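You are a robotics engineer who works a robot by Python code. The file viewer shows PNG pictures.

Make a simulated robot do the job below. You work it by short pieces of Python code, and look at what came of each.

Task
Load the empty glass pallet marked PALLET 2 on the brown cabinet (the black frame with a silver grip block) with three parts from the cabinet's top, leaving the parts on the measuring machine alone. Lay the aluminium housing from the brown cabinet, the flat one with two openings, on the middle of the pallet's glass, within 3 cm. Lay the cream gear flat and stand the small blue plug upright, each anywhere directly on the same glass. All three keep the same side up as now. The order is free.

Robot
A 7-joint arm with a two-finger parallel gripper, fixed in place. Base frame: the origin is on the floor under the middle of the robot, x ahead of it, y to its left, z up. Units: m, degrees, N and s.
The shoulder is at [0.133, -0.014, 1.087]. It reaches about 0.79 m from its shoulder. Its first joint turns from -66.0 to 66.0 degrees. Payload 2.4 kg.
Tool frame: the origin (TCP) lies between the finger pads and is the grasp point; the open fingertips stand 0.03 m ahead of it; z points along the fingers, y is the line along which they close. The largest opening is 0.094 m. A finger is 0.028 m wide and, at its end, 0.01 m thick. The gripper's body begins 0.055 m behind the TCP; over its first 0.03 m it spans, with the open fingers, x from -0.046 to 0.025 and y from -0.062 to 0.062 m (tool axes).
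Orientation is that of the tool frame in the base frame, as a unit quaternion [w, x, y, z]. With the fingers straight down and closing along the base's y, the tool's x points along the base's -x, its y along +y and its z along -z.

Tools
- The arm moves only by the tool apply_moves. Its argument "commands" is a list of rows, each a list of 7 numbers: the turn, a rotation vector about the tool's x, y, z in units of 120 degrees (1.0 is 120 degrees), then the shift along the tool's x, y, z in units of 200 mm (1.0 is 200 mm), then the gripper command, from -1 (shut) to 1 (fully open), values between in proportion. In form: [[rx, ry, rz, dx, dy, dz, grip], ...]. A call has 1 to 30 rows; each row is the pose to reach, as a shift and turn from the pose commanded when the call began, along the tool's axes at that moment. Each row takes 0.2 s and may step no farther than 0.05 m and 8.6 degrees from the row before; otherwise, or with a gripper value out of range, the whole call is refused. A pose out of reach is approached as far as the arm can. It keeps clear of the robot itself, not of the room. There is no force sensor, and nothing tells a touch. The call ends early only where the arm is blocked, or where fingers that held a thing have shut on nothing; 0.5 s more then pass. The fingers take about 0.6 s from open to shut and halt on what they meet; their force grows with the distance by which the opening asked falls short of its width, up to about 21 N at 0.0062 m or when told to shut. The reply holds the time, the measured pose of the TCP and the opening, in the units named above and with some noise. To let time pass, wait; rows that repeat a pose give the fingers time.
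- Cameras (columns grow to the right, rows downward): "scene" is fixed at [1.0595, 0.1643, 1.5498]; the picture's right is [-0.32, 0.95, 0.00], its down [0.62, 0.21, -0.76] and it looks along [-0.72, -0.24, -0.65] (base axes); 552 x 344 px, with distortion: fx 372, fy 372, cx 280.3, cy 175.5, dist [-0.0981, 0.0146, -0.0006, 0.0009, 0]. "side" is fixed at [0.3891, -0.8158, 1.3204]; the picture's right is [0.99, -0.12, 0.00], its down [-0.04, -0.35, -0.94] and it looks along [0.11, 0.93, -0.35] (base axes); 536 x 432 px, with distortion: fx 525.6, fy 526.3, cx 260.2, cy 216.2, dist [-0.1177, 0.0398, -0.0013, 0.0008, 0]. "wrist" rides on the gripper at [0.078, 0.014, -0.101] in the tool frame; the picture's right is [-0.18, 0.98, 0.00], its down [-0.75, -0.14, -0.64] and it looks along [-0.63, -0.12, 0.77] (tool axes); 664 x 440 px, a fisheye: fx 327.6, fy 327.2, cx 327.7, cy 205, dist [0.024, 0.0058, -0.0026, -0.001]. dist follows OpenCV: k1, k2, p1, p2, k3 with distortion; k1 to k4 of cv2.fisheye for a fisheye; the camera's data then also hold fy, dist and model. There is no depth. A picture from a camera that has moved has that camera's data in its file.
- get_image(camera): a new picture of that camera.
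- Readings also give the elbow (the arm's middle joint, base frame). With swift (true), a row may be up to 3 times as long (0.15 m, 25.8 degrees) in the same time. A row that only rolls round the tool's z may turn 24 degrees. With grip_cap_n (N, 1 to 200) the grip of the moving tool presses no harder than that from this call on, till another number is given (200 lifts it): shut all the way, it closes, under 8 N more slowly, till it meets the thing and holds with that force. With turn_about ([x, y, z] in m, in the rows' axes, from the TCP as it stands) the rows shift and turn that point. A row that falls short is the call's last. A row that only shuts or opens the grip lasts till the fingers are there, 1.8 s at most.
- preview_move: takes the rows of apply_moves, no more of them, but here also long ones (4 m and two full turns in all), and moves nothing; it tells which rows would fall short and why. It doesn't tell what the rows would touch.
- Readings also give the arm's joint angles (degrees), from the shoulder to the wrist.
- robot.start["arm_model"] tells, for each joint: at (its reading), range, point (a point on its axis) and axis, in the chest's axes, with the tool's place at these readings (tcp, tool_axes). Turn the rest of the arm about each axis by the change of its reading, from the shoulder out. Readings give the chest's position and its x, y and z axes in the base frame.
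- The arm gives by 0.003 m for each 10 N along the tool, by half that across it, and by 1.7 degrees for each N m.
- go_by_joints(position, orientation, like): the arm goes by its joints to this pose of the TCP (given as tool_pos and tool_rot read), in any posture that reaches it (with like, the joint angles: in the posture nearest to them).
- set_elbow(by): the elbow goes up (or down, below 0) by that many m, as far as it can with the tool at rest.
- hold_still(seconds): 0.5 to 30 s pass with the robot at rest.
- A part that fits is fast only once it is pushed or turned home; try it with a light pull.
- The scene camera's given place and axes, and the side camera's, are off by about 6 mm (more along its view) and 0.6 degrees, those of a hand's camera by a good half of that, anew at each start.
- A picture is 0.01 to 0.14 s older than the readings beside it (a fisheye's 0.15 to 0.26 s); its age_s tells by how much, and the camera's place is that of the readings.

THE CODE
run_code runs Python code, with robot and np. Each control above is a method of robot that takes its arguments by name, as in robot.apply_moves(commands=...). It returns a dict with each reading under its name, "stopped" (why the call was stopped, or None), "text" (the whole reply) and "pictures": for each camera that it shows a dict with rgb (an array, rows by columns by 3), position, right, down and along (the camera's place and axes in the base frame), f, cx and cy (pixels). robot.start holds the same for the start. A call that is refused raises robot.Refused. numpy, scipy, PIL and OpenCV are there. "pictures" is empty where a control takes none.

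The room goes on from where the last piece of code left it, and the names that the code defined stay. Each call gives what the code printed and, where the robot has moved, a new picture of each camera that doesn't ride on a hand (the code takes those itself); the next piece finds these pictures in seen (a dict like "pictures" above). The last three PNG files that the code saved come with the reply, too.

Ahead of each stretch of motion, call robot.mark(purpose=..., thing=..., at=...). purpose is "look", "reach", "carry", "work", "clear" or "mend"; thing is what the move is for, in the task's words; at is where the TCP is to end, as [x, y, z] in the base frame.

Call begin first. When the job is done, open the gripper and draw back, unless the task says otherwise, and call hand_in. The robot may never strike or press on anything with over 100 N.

Request:
begin()

```text
The code runs in /workdir/runs/start0.
time: 0.0
tool_pos: [0.3087, 0.1622, 1.2652]
tool_rot: [0.001, 0.0, 1.0, 0.0]
grip_width: 0.0941
joint angles: [6.1, -51.1, -8.5, 93.3, 0.0, 95.2, 45.0]
elbow: [0.119, -0.0252, 1.4134]
chest position: [-0.0007, -0.0001, 1.1195]
chest axes: [[1.0, 0.0, 0.0], [0.0, 1.0, 0.0], [0.0, 0.0, 1.0]]
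at 0 s; pictures: scene, side
```

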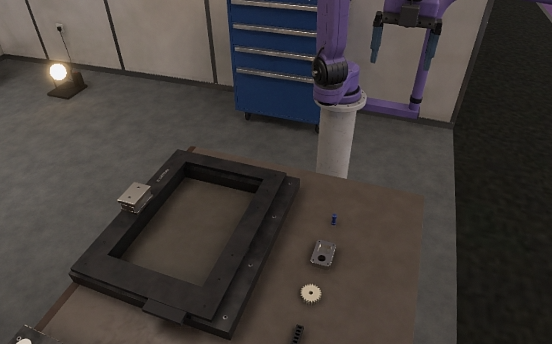

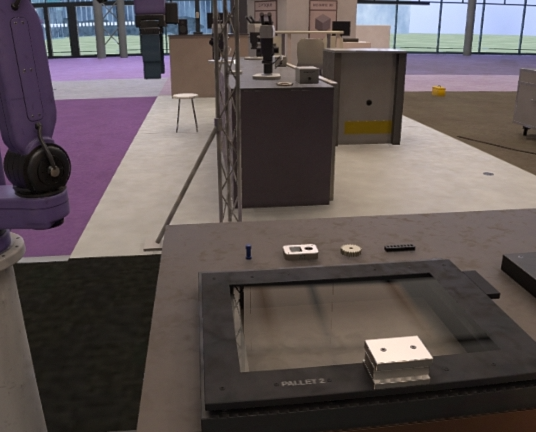

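```python
import cv2, PIL.Image as I
print(robot.start.keys())
print(robot.start['arm_model'])
print(robot.start['text'])
P={}
for c in ['scene','side','wrist']:
    r=robot.get_image(camera=c)
    P[c]=r['pictures'][c]
    print(c,{k:v for k,v in P[c].items() if k!='rgb'})
def save(p,name,box=None,s=2):
    a=p['rgb'] if isinstance(p,dict) else p
    if box: a=a[box[1]:box[3],box[0]:box[2]]
    I.fromarray(cv2.resize(a,None,fx=s,fy=s,interpolation=cv2.INTER_CUBIC)).save(name)
save(P['scene'],'scene.png',s=3);save(P['side'],'side.png',s=3);save(P['wrist'],'wrist.png',s=2)
```

```text
dict_keys(['stopped', 'text', 'time', 'tool_pos', 'tool_rot', 'grip_width', 'joint angles', 'elbow', 'chest position', 'chest axes', 'pictures', 'arm_model'])
{'at': [6.1, -51.09, -8.54, 93.34, 0.0, 95.19, 44.99], 'range': [[-64.0, 64.0], [-129.0, 129.0], [-84.0, 118.0], [2.0, 147.0], [-164.0, 164.0], [-115.0, 115.0], [-172.0, 172.0]], 'point': [[0.0, 0.0, -0.113], [0.1332, -0.0142, -0.033], [0.1332, -0.0142, 0.0], [0.1212, -0.0263, 0.2919], [0.1801, 0.0326, 0.3261], [0.3088, 0.1613, 0.3427], [0.3088, 0.1613, 0.2797]], 'axis': [[0.0, 0.0, -1.0], [0.0, 0.0, -1.0], [-0.707, 0.7072, 0.0], [-0.707, 0.7072, 0.0], [0.7043, 0.7041, 0.0906], [-0.707, 0.7072, -0.0001], [0.0001, 0.0001, -1.0]], 'slides': [False, False, False, False, False, False, False], 'tcp': [0.3088, 0.1613, 0.1447], 'tool_axes': [[-1.0, 0.0, -0.0001], [0.0, 1.0, 0.0001], [0.0001, 0.0001, -1.0]]}
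time: 0.0
tool_pos: [0.3087, 0.1622, 1.2652]
tool_rot: [0.001, 0.0, 1.0, 0.0]
grip_width: 0.0941
joint angles: [6.1, -51.1, -8.5, 93.3, 0.0, 95.2, 45.0]
elbow: [0.119, -0.0252, 1.4134]
chest position: [-0.0007, -0.0001, 1.1195]
chest axes: [[1.0, 0.0, 0.0], [0.0, 1.0, 0.0], [0.0, 0.0, 1.0]]
scene {'position': array([1.0595, 0.1643, 1.5498]), 'right': array([-0.3181,  0.948 ,  0.    ]), 'down': array([ 0.6209,  0.2084, -0.7557]), 'along': array([-0.7164, -0.2404, -0.6549]), 'f': 372.0, 'cx': 280.3, 'cy': 175.5, 'fy': 372.0, 'dist': array([-0.0981,  0.0146, -0.0006,  0.0009,  0.    ]), 'model': 'radial', 'age_s': 0.089}
side {'position': array([ 0.3891, -0.8158,  1.3204]), 'right': array([ 0.9934, -0.115 ,  0.    ]), 'down': array([-0.04  , -0.3451, -0.9377]), 'along': array([ 0.1079,  0.9315, -0.3474]), 'f': 525.6, 'cx': 260.2, 'cy': 216.2, 'fy': 526.3, 'dist': array([-0.1177,  0.0398, -0.0013,  0.0008,  0.    ]), 'model': 'radial', 'age_s': 0.079}
wrist {'position': array([0.232 , 0.1771, 1.3653]), 'right': array([ 1.829e-01,  9.831e-01, -2.000e-04]), 'down': array([ 0.7558, -0.1405,  0.6396]), 'along': array([ 0.6287, -0.1171, -0.7687]), 'f': 327.6, 'cx': 327.7, 'cy': 205.0, 'fy': 327.2, 'dist': array([ 0.024 ,  0.0058, -0.0026, -0.001 ]), 'model': 'fisheye', 'age_s': 0.195}
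at 0 s; pictures: scene.png, side.png, wrist.png
```

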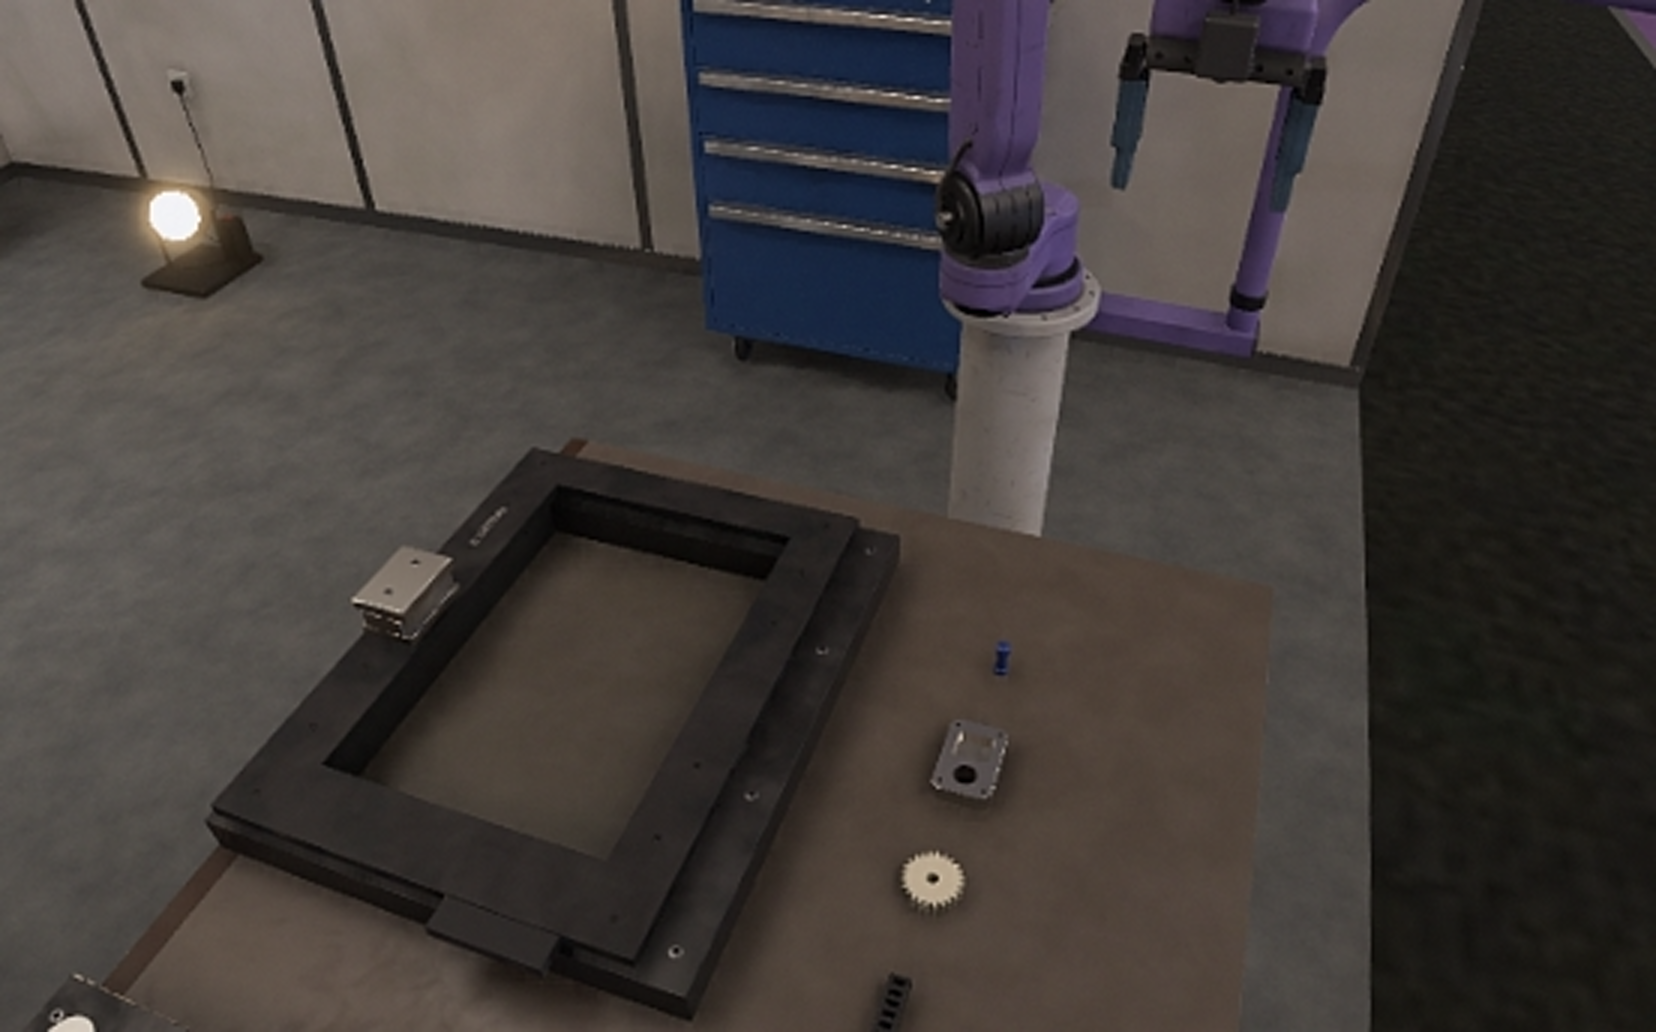

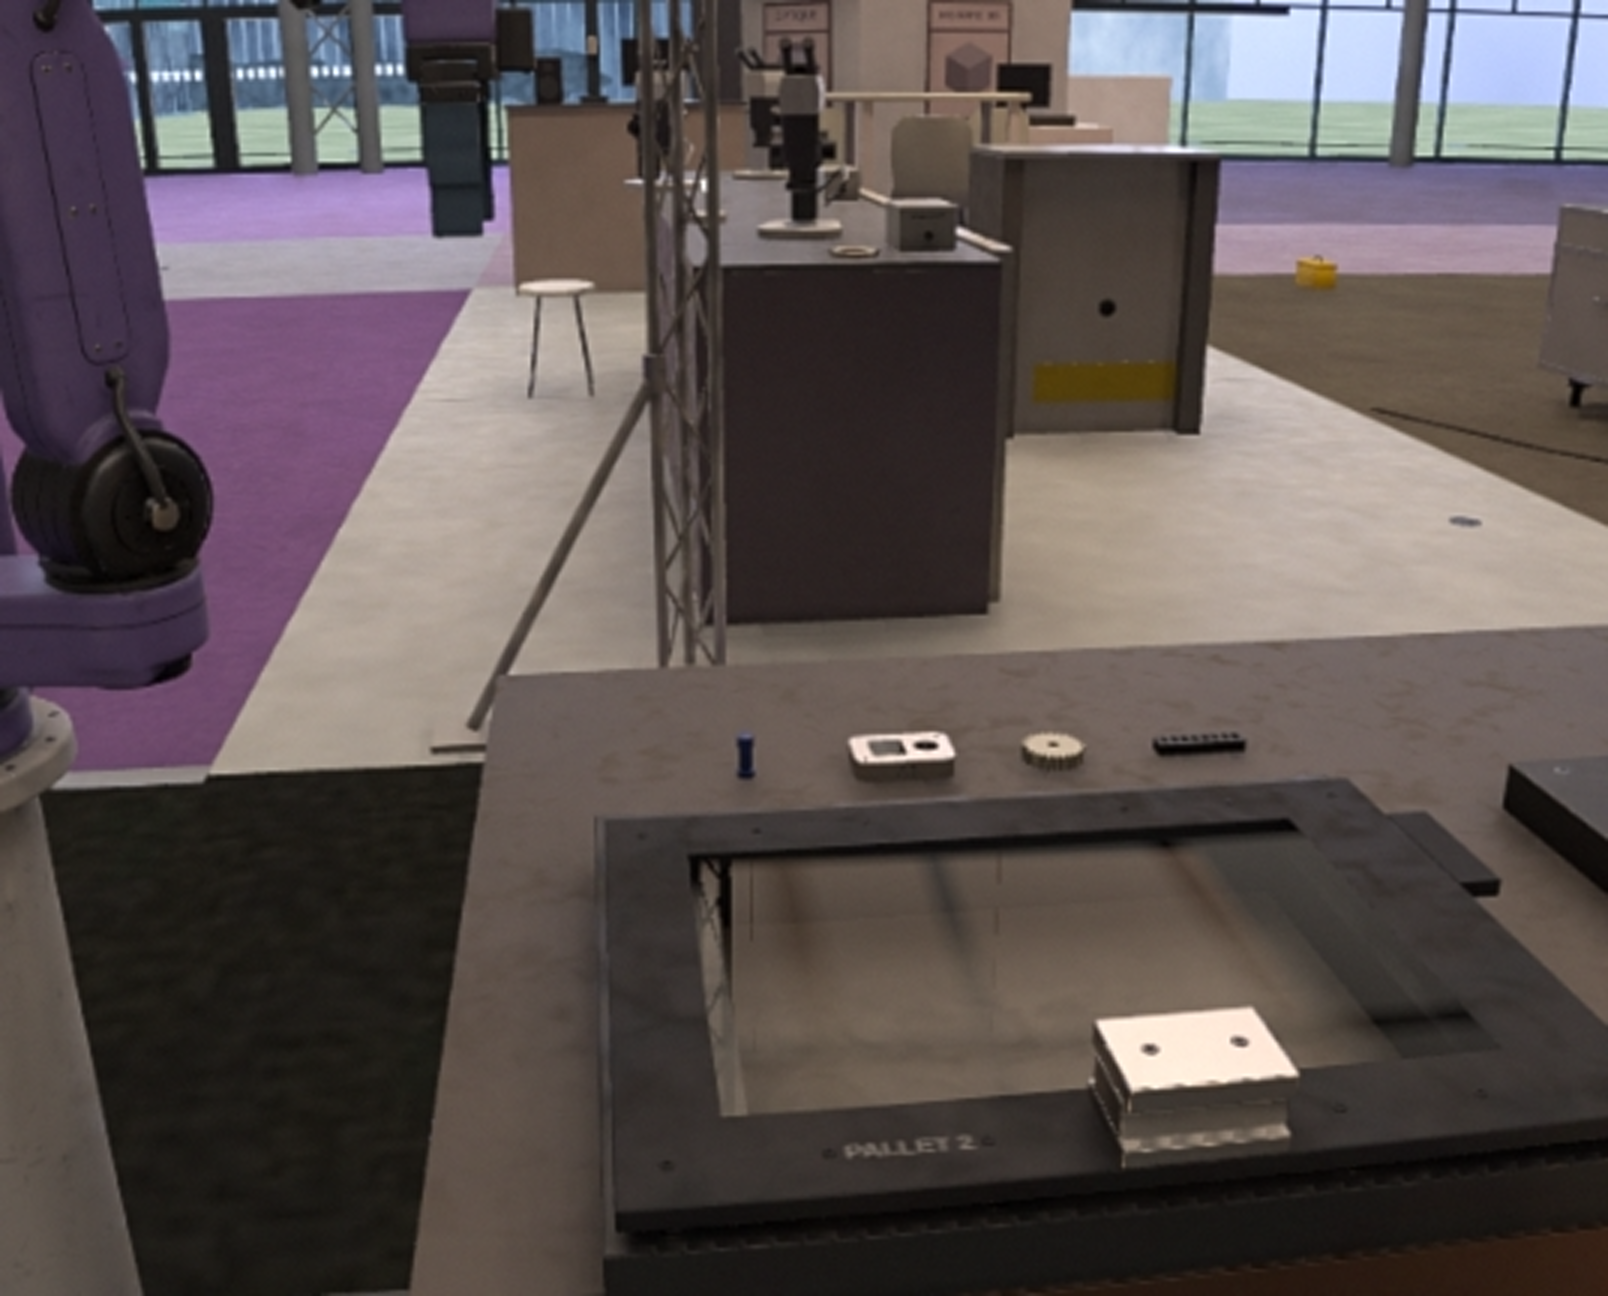

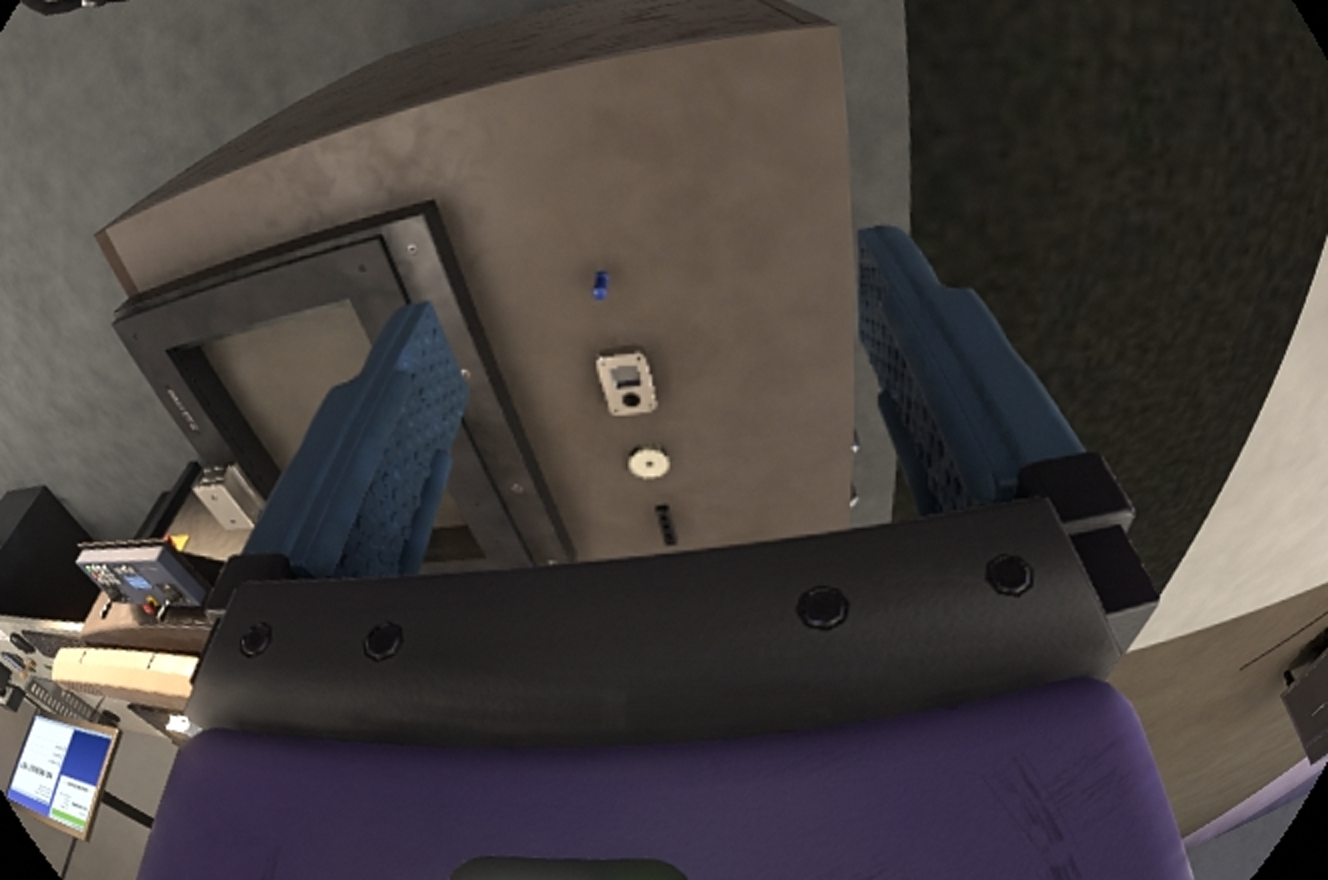

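```python
from scipy.spatial.transform import Rotation as R
from scipy.optimize import least_squares
def grab(c,n=6):
    ps=[robot.get_image(camera=c)['pictures'][c] for _ in range(n)]
    p=dict(ps[-1]); p['rgb']=np.mean([q['rgb'].astype(float) for q in ps],0).round().astype(np.uint8)
    for k in ['position','right','down','along']: p[k]=np.mean([q[k] for q in ps],0)
    return p
def KD(p): return np.array([[p['f'],0,p['cx']],[0,p['fy'],p['cy']],[0,0,1.]]),np.array(p['dist'],float)
def Rm(p): return np.array([p['right'],p['down'],p['along']],float)
def ray(p,uv):
    K,D=KD(p); a=np.array(uv,float).reshape(1,1,2)
    n=(cv2.fisheye.undistortPoints(a,K,D) if p['model']=='fisheye' else cv2.undistortPointsIter(a,K,D,None,None,(3,100,1e-9))).ravel()
    d=Rm(p).T@np.array([n[0],n[1],1]); return np.array(p['position']),d/np.linalg.norm(d)
def proj(p,X):
    K,D=KD(p); X=np.array(X,float).reshape(-1,3); c=(X-p['position'])@Rm(p).T
    if p['model']=='fisheye': uv=cv2.fisheye.projectPoints(c.reshape(-1,1,3),np.zeros(3),np.zeros(3),K,D)[0]
    else: uv=cv2.projectPoints(c,np.zeros(3),np.zeros(3),K,D)[0]
    return uv.reshape(-1,2)
def onz(p,uv,z):
    o,d=ray(p,uv); return o+d*(z-o[2])/d[2]
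def tri(obs):
    A=np.zeros((3,3));b=np.zeros(3);rs=[ray(p,uv) for p,uv in obs]
    for o,d in rs:
        M=np.eye(3)-np.outer(d,d);A+=M;b+=M@o
    X=np.linalg.solve(A,b)
    return X,[round(float(np.linalg.norm(np.cross(X-o,d)))*1000,1) for o,d in rs]
def zoom(p,name,box,s=8,gam=1.0,step=10,pts=None):
    a=(p['rgb'] if isinstance(p,dict) else p)[box[1]:box[3],box[0]:box[2]]
    a=(255*(a/255.)**gam).astype(np.uint8)
    a=cv2.resize(a,None,fx=s,fy=s,interpolation=cv2.INTER_CUBIC)
    for x in range(-(-box[0]//step)*step,box[2],step):
        X=int((x-box[0]+.5)*s); cv2.line(a,(X,0),(X,8),(255,255,0),1); cv2.putText(a,str(x),(X-12,20),0,.4,(255,255,0),1)
        for y in range(-(-box[1]//step)*step,box[3],step):
            cv2.circle(a,(X,int((y-box[1]+.5)*s)),1,(0,255,255),-1)
    for y in range(-(-box[1]//step)*step,box[3],step):
        Y=int((y-box[1]+.5)*s); cv2.line(a,(0,Y),(8,Y),(255,255,0),1); cv2.putText(a,str(y),(10,Y+4),0,.4,(255,255,0),1)
    if pts is not None:
        for u,v in pts: cv2.circle(a,(int((u-box[0]+.5)*s),int((v-box[1]+.5)*s)),2,(255,0,0),-1)
    I.fromarray(a).save(name)
np.set_printoptions(precision=4,suppress=True)
P={c:grab(c) for c in ['scene','side','wrist']}
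zoom(P['scene'],'a.png',(280,200,360,320),9,.8)
zoom(P['side'],'b.png',(230,230,380,275),10,.8)
zoom(P['wrist'],'c.png',(275,125,355,250),9,.8)
```

```text
at 0 s; pictures: a.png, b.png, c.png
```

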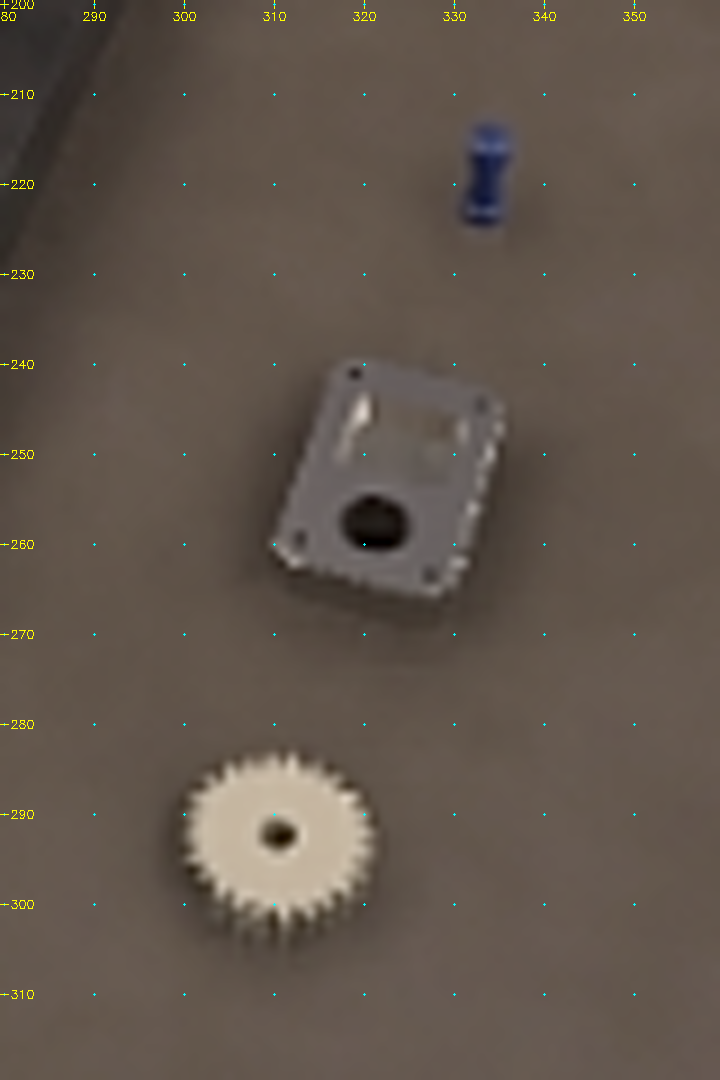

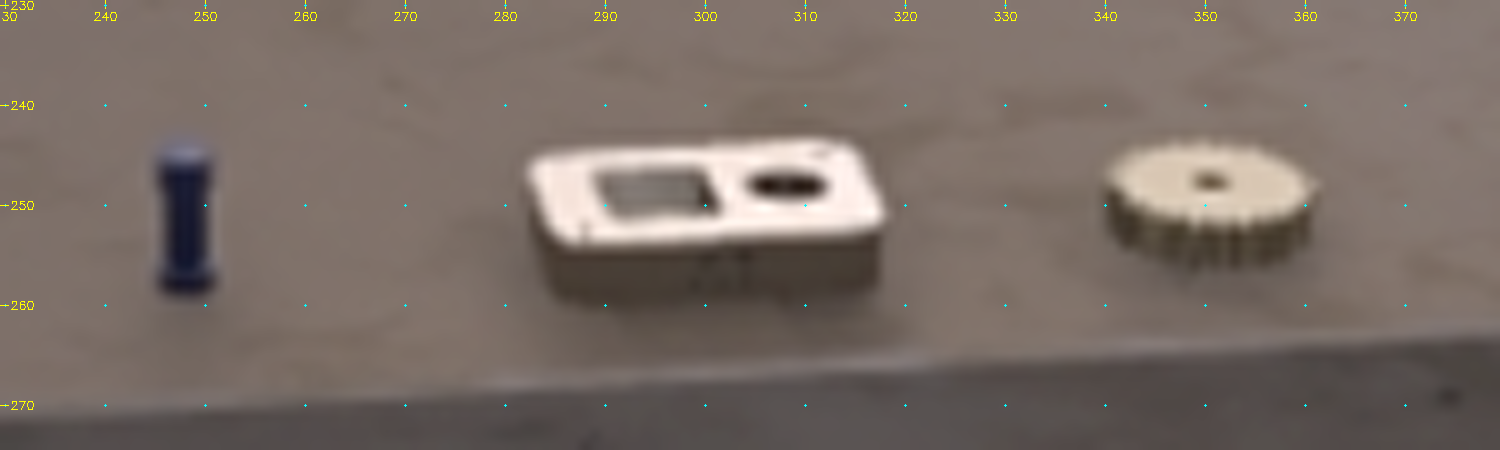

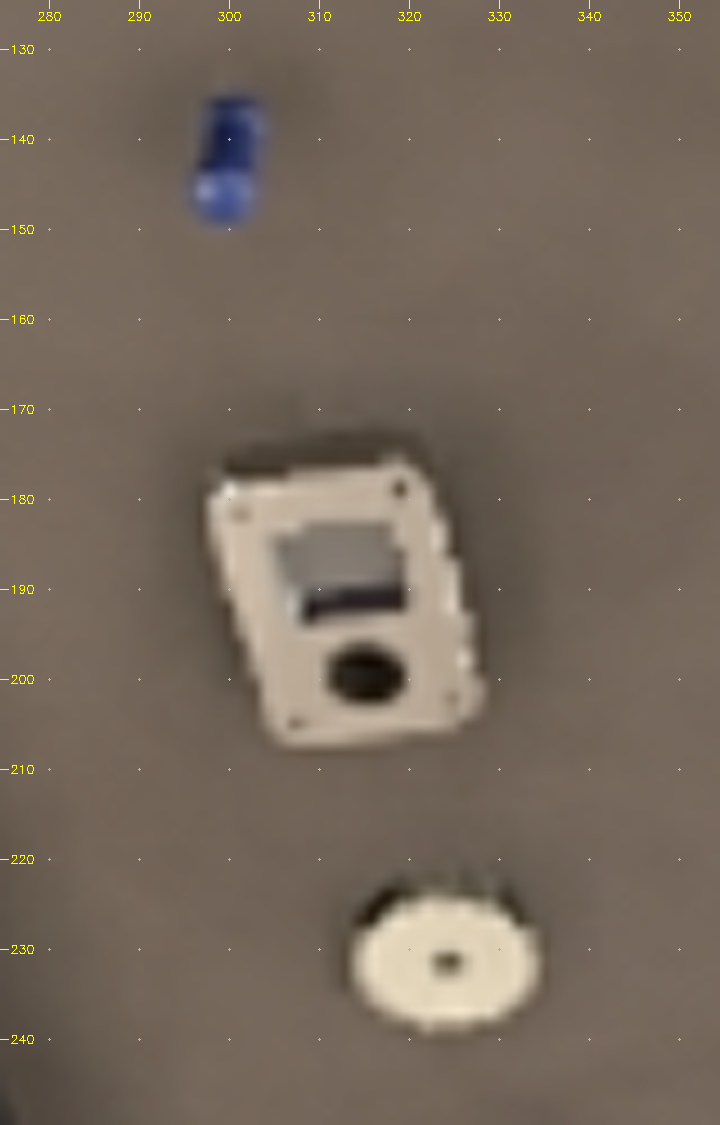

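```python
zoom(P['scene'],'a.png',(60,135,310,344),6,.55)
zoom(P['side'],'b.png',(185,245,536,432),5,.55)
zoom(P['wrist'],'c.png',(40,85,300,295),6,.55)
```

```text
at 0 s; pictures: a.png, b.png, c.png
```

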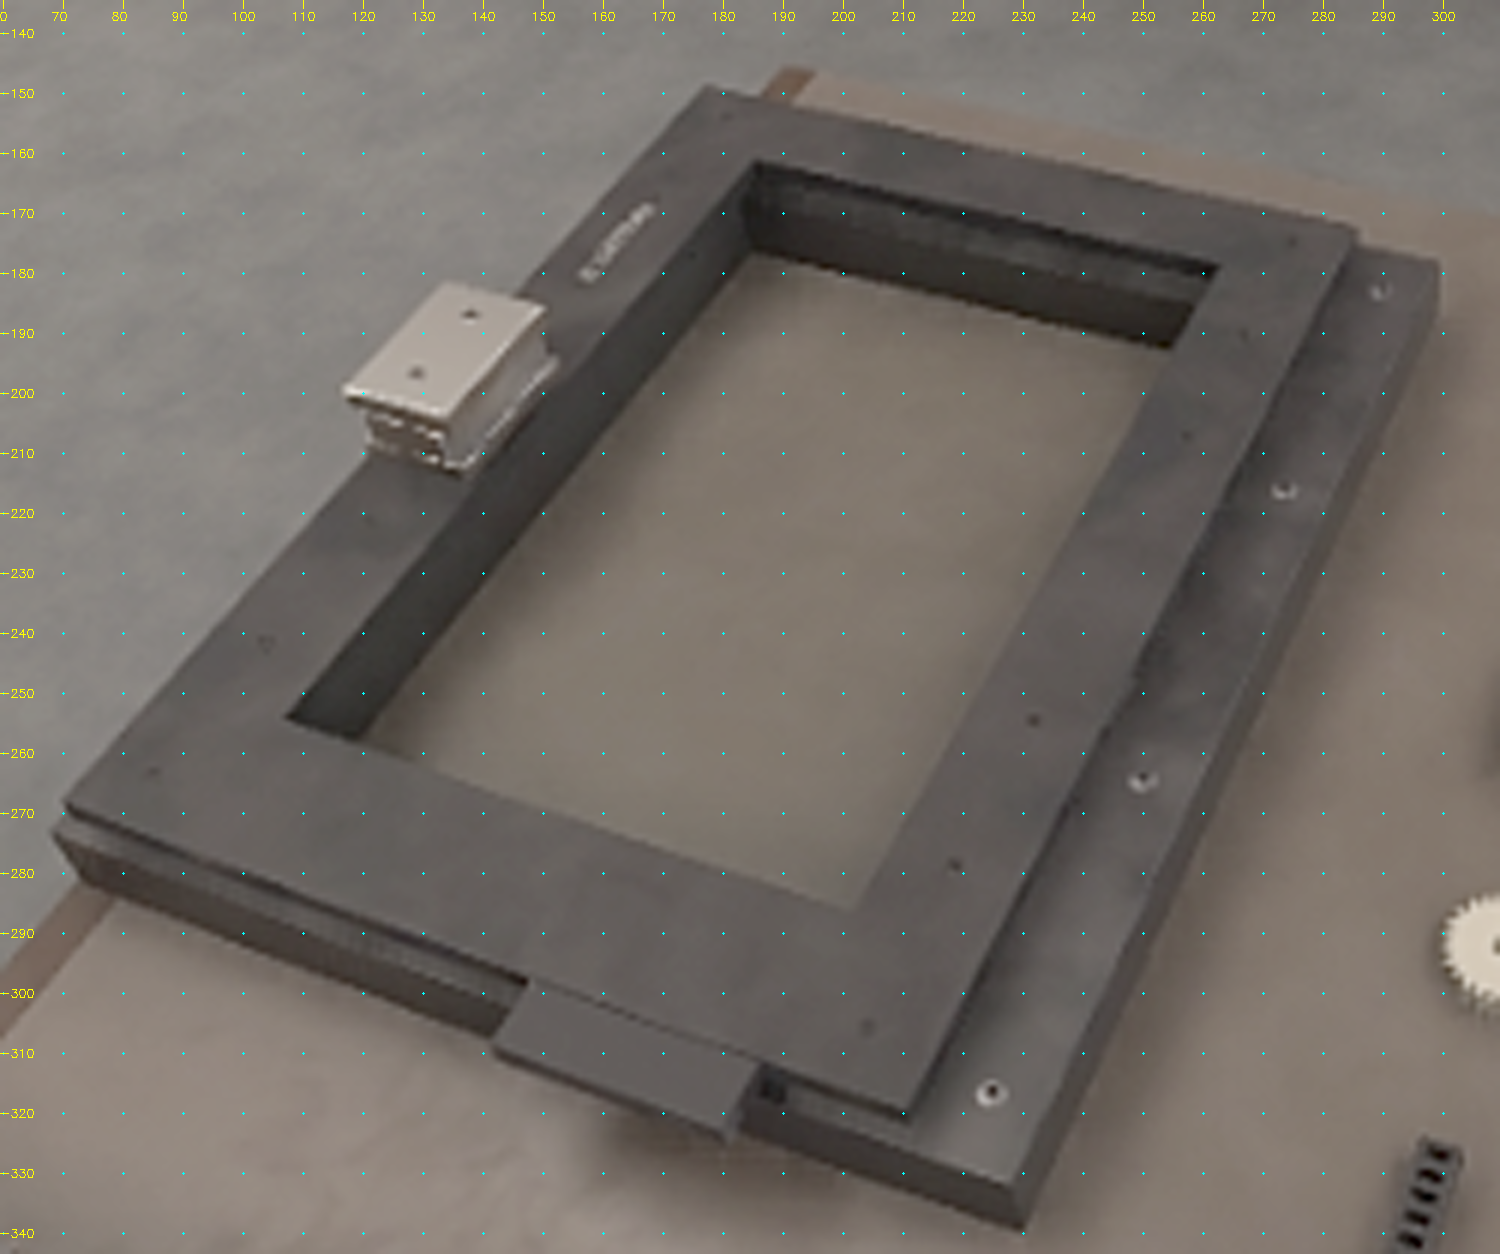

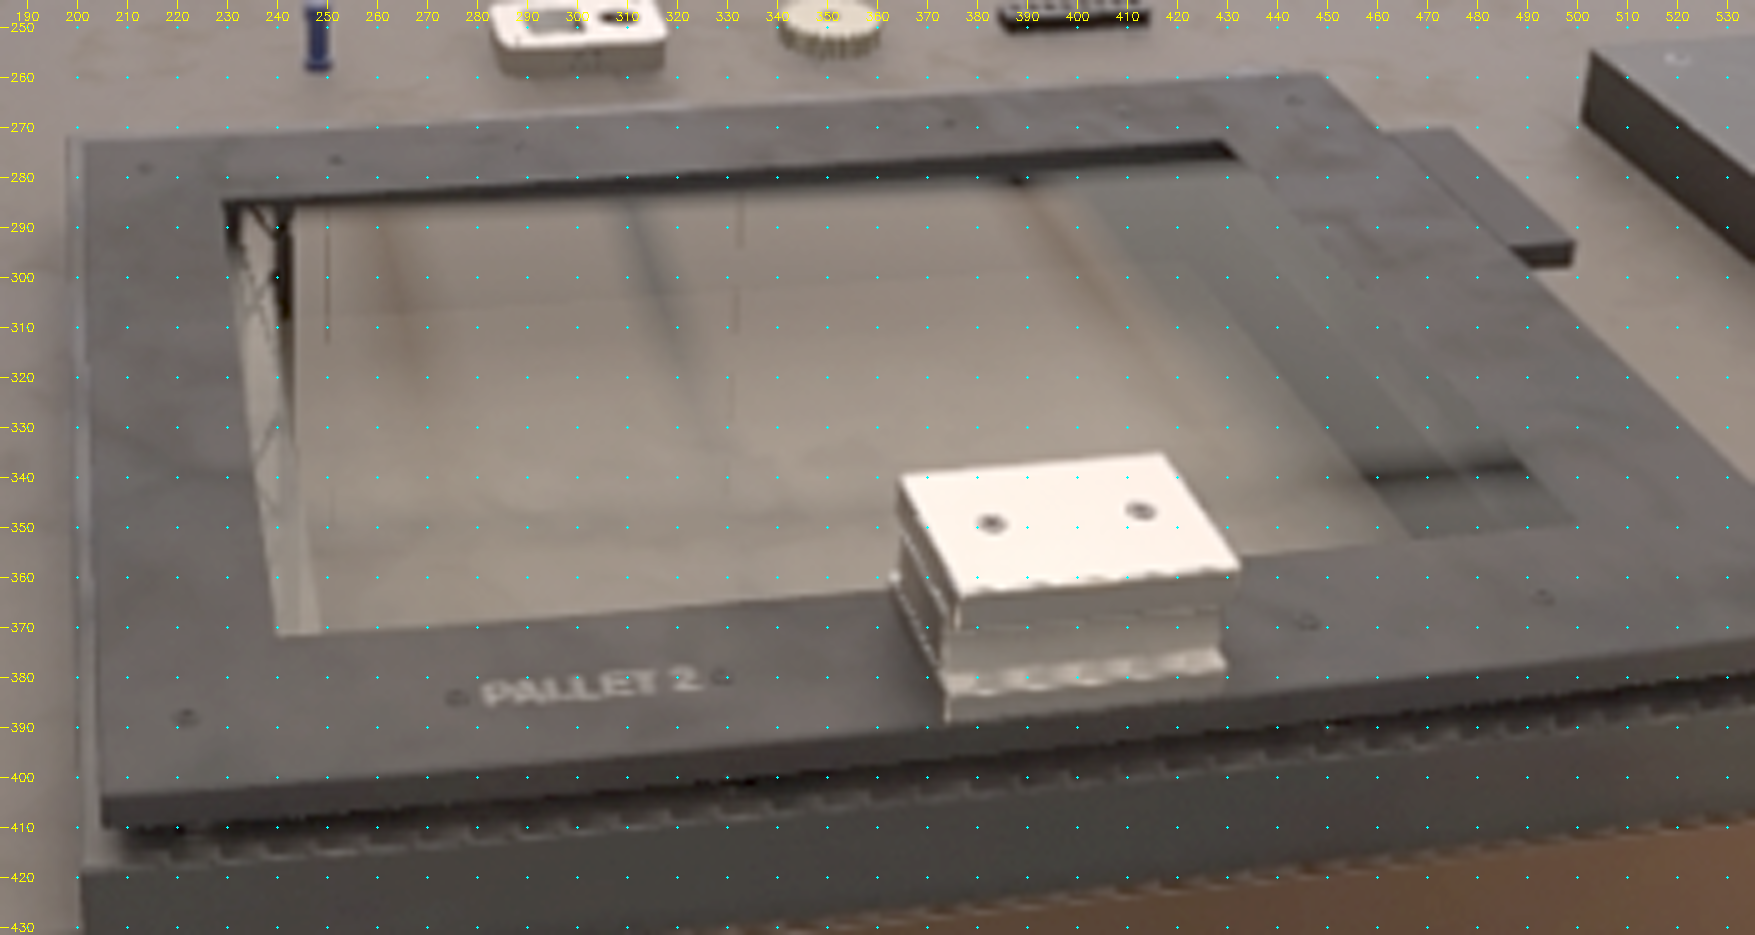

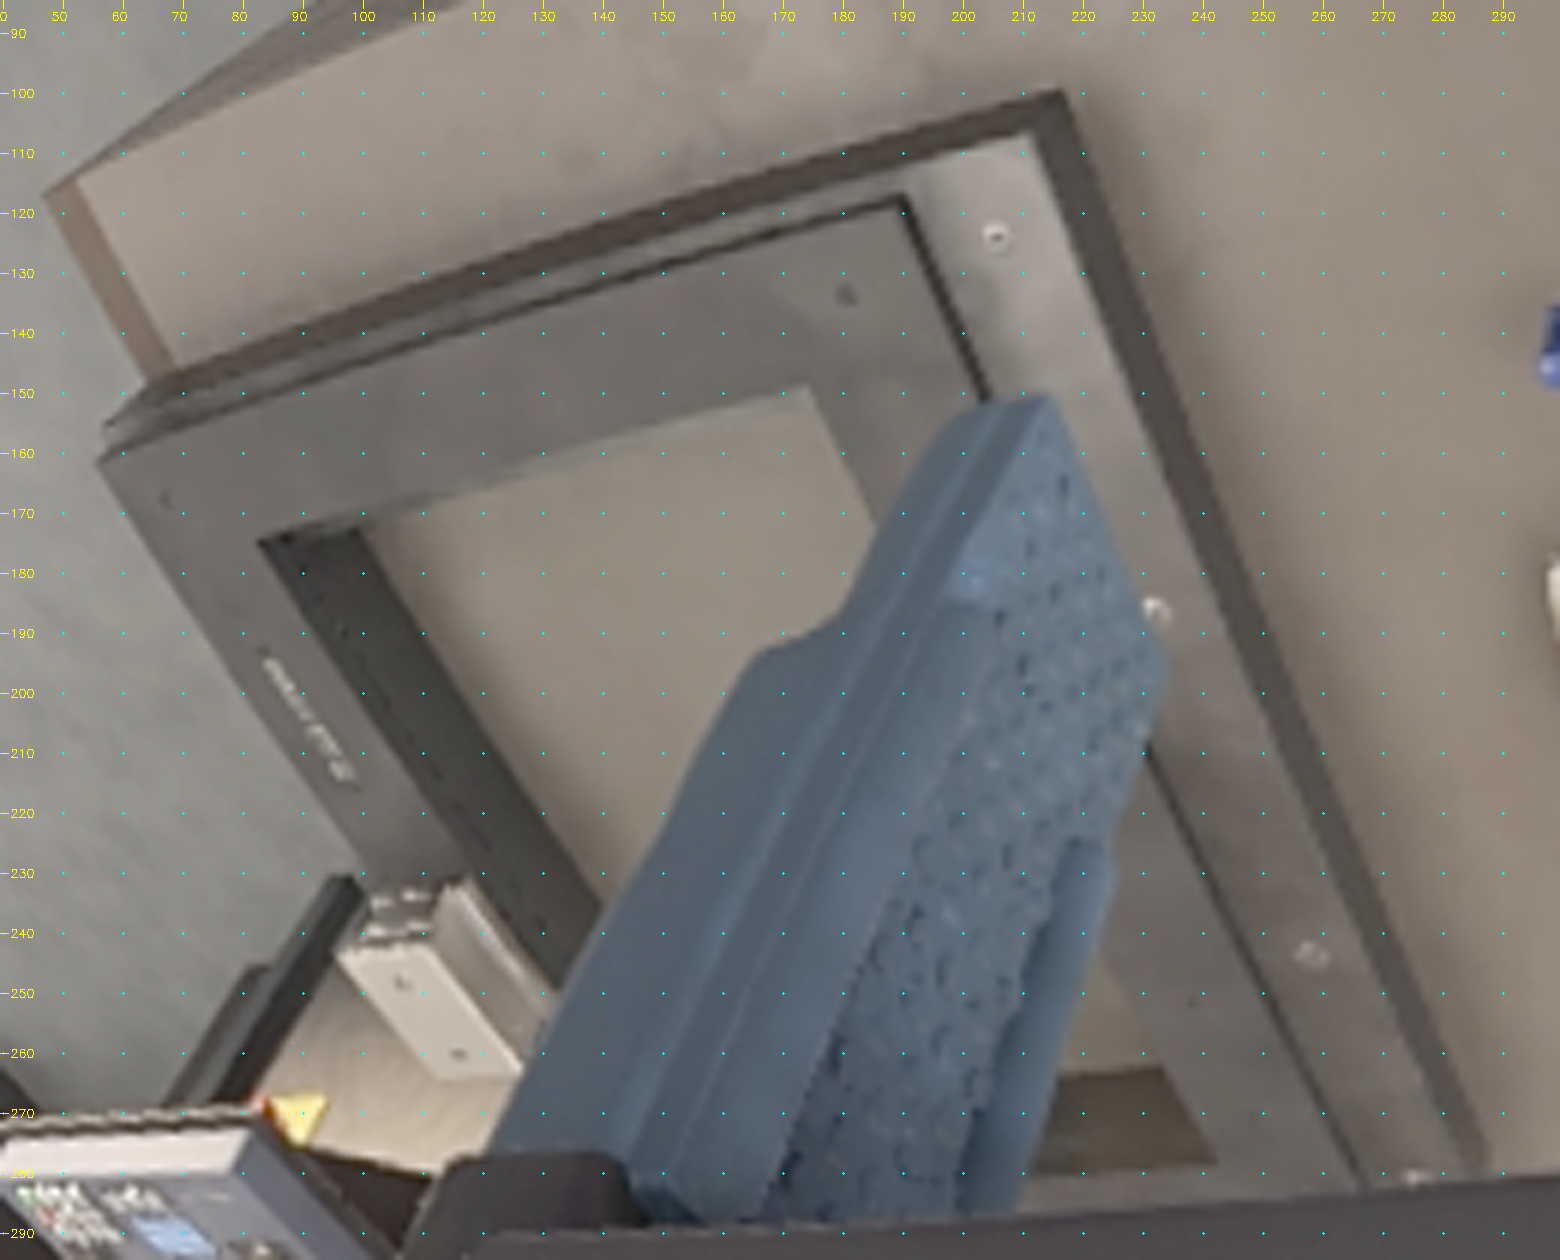

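```python
OBS={
'A':dict(scene=(185.2,161.2),side=(240,371.8),w0=(82.3,174.5)),
'B':dict(scene=(263,178.7),side=(229,284.5),w0=(174,148.8)),
'C':dict(scene=(202,286.2),side=(428.5,272.3),w0=(242.3,278.3)),
'D':dict(scene=(107,253.8),side=(500,348.5)),
'OA':dict(scene=(177.5,148.7),side=(205,403.8),w0=(55.5,161.3)),
'OB':dict(scene=(285.5,172.3),side=(201,272.7),w0=(189.7,118.3)),
'OC':dict(scene=(210.5,319),side=(448.3,259.2)),
'H1':dict(scene=(138,186.8),side=(382.8,349.2),w0=(106.5,248.3)),
'H2':dict(scene=(129,196.7),side=(412.7,346.8),w0=(116,260.2)),
'S1':dict(scene=(289.5,183),w0=(205.6,123.8)),
'S2':dict(scene=(273.5,216),w0=(232,186.3)),
'S3':dict(scene=(250,264.3),w0=(258,243.4)),
'gear':dict(scene=(310.5,292.2),side=(350.5,247.6),w0=(324.2,231.4)),
'hole':dict(scene=(321.3,257.6),side=(308.2,248),w0=(315.1,199.4)),
'plug':dict(scene=(334,215),side=(248,244.6),w0=(299.3,146.4)),
'h1':dict(scene=(319,241),w0=(301.1,181.6)),
'h2':dict(scene=(333,244.5),w0=(319,178.8)),
'h3':dict(scene=(327.3,263.3),w0=(324.8,202.1)),
'h4':dict(scene=(312.8,259.3),w0=(307.2,204.8)),
'T1':dict(scene=(190,145.7),w0=(46.7,116.7)),
'T2':dict(scene=(423.7,195.8),side=(165.8,225.1),w0=(418.8,12.8)),
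'f1':dict(scene=(274.8,174.8),side=(213.5,278.2),w0=(180.6,133.6)),
'f2':dict(scene=(180.7,153.8),side=(221.8,388.2),w0=(67,167.6)),
'f3':dict(scene=(204,305.7),side=(443.5,264.6)),
'f4':dict(scene=(231.8,254.5),side=(374.5,269.2),w0=(238,251.4)),
}
CAM={'scene':P['scene'],'side':P['side'],'w0':P['wrist']}
for k,o in OBS.items(): print(k,*tri([(CAM[c],uv) for c,uv in o.items()]))
zoom(P['scene'],'a.png',(355,0,455,85),10,.6)
zoom(P['side'],'b.png',(120,0,190,90),10,.6)
zoom(P['wrist'],'c.png',(170,95,500,230),5,.6)
```

```text
A [ 0.4209 -0.3168  0.9447] [3.8, 2.5, 4.2]
B [ 0.4212 -0.0989  0.9441] [4.0, 2.9, 4.5]
C [ 0.7432 -0.1003  0.9453] [4.2, 1.3, 3.8]
D [ 0.7447 -0.3159  0.9463] [2.3, 2.3]
OA [ 0.3786 -0.3661  0.9439] [4.3, 3.6, 5.0]
OB [ 0.3794 -0.0528  0.9432] [2.7, 2.4, 3.5]
OC [ 0.7996 -0.0527  0.9442] [1.8, 1.8]
H1 [ 0.5777 -0.3456  0.9814] [3.9, 3.0, 3.6]
H2 [ 0.6131 -0.3454  0.9817] [3.9, 2.6, 3.1]
S1 [ 0.3975 -0.0373  0.9287] [4.3, 4.3]
S2 [ 0.5173 -0.0371  0.9299] [3.6, 3.6]
S3 [ 0.6579 -0.0374  0.9306] [3.1, 3.1]
gear [0.6697 0.0918 0.9096] [3.5, 1.3, 3.0]
hole [0.5855 0.0918 0.9133] [3.7, 1.5, 3.2]
plug [0.4694 0.0921 0.9259] [3.6, 1.7, 3.5]
h1 [0.5423 0.0766 0.9133] [3.3, 3.3]
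h2 [0.5424 0.1077 0.9132] [3.3, 3.3]
h3 [0.5942 0.1075 0.913 ] [3.1, 3.1]
h4 [0.594  0.076  0.9136] [3.7, 3.7]
T1 [ 0.2988 -0.378   0.8977] [4.4, 4.4]
T2 [0.3025 0.2949 0.8941] [2.8, 2.1, 3.2]
f1 [ 0.3986 -0.0758  0.9445] [3.9, 2.6, 4.3]
f2 [ 0.3978 -0.3442  0.9454] [4.0, 3.3, 4.5]
f3 [ 0.7806 -0.0746  0.9455] [1.7, 1.7]
f4 [ 0.6592 -0.077   0.9457] [4.2, 2.2, 3.4]
at 0 s; pictures: a.png, b.png, c.png
```

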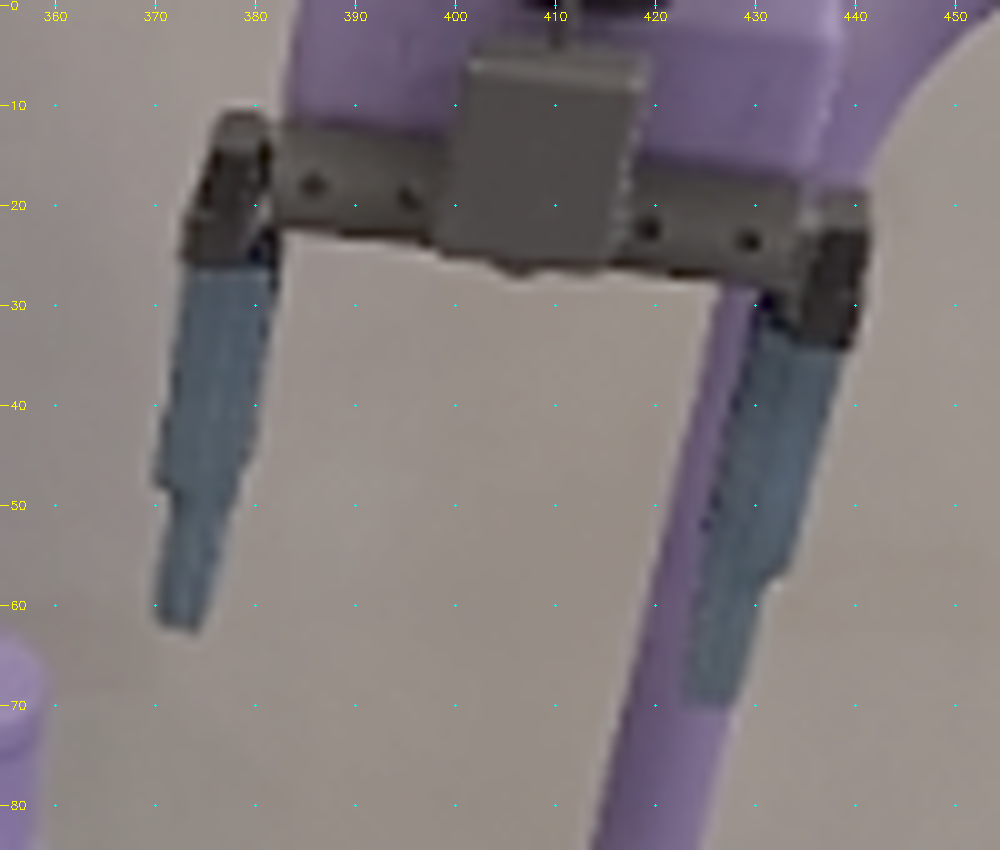

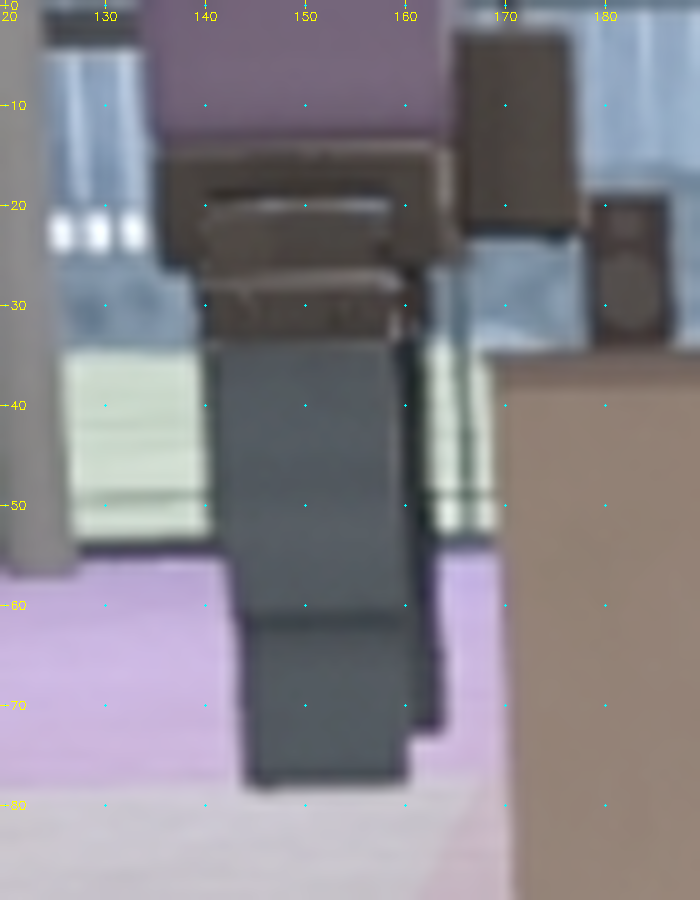

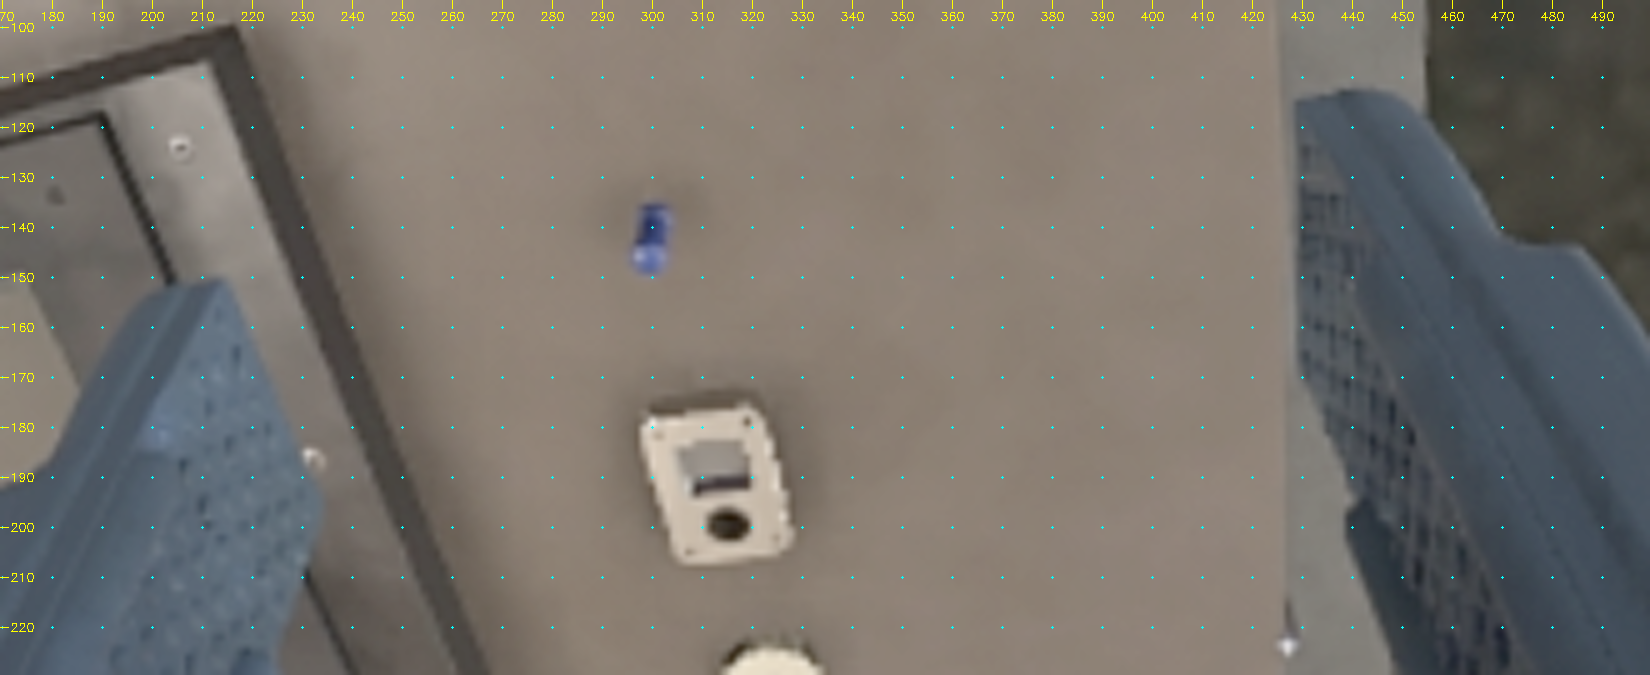

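```python
def pose(n=8):
    rs=[robot.get_image(camera='side') for _ in range(n)]
    p=np.mean([r['tool_pos'] for r in rs],0)
    q=R.from_quat([np.roll(r['tool_rot'],-1) for r in rs]).mean()
    return p,q,np.mean([r['grip_width'] for r in rs])
p0,q0,g0=pose(); print(p0,q0.as_matrix(),g0)
def T(p,q,v): return p+q.apply(v)
KNOWN=[('scene',T(p0,q0,[-.014,-.052,.03]),(372.3,62.6)),('scene',T(p0,q0,[-.014,.052,.03]),(425.3,70.2)),
('side',T(p0,q0,[.014,-.057,.03]),(144,78.4)),('side',T(p0,q0,[-.014,-.057,.03]),(160.3,78.2)),('side',T(p0,q0,[-.014,.047,.03]),(164,73)),
('w0',T(p0,q0,[.014,-.047,.03]),(214,150.3)),('w0',T(p0,q0,[-.014,-.047,.03]),(234.3,194.5)),('w0',T(p0,q0,[.014,.047,.03]),(428.5,114.7)),('w0',T(p0,q0,[-.014,.047,.03]),(429.5,170))]
for c,X,uv in KNOWN: print(c,proj(CAM[c],X)[0],uv)
def adj(p,e):
    q=dict(p); M=Rm(p); U,_,V=np.linalg.svd(M); M=U@V
    q['position']=p['position']+M.T@e[:3]
    M2=R.from_rotvec(e[3:]).as_matrix()@M
    q['right'],q['down'],q['along']=M2
    return q
def grp(c): return 0 if c.startswith('scene') else 1 if c.startswith('side') else 2
LEVEL=[['A','B','C','D','OA','OB','OC'],['S1','S2','S3'],['h1','h2','h3','h4','hole'],['f1','f2','f3','f4'],['T1','T2']]
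def bundle(verbose=True):
    names=list(OBS)
    X0=np.array([tri([(CAM[c],uv) for c,uv in OBS[k].items()])[0] for k in names])
    def res(x):
        E=x[:18].reshape(3,6); X=x[18:].reshape(-1,3); C={c:adj(CAM[c],E[grp(c)]) for c in CAM}
        r=[]
        for c in C:
            idx=[i for i,k in enumerate(names) if c in OBS[k]]
            if idx: r+=list(((proj(C[c],X[idx])-np.array([OBS[names[i]][c] for i in idx]))/0.4).ravel())
        for c,Y,uv in KNOWN: r+=list((proj(C[c],Y)[0]-uv)/(2 if grp(c)==2 else .6))
        for L in LEVEL:
            z=np.array([X[names.index(k)][2] for k in L]); r+=list((z-z.mean())/.0004)
        for i in range(3):
            s=1 if i<2 else .55
            r+=list(E[i,:3]/(np.array([.004,.004,.006])*s))+list(E[i,3:]/(np.radians(.45)*s))
        return np.array(r)
    s=least_squares(res,np.r_[np.zeros(18),X0.ravel()],loss='soft_l1',f_scale=2,x_scale=.001)
    E=s.x[:18].reshape(3,6); X=dict(zip(names,s.x[18:].reshape(-1,3)))
    sd=np.sqrt(np.diag(np.linalg.inv(s.jac.T@s.jac)))[18:].reshape(-1,3)
    C={c:adj(CAM[c],E[grp(c)]) for c in CAM}
    if verbose:
        print('cost',s.cost,len(s.fun)); print(E[:,:3]*1000,np.degrees(E[:,3:]))
        for i,k in enumerate(names): print(k,X[k],(sd[i]*1000).round(1),[round(float(np.linalg.norm(proj(C[c],X[k])[0]-uv)),1) for c,uv in OBS[k].items()])
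        for c,Y,uv in KNOWN: print(c,(proj(C[c],Y)[0]-uv).round(1))
    return E,X,C
E,X,C=bundle()
```

```text
Traceback (most recent call last):
  File "code5", line 7, in <module>
    p0,q0,g0=pose(); print(p0,q0.as_matrix(),g0)
             ~~~~^^
  File "code5", line 4, in pose
    p=np.mean([r['tool_pos'] for r in rs],0)
               ~^^^^^^^^^^^^
KeyError: 'tool_pos'
at 0 s; pictures: none, as the robot has not moved
```

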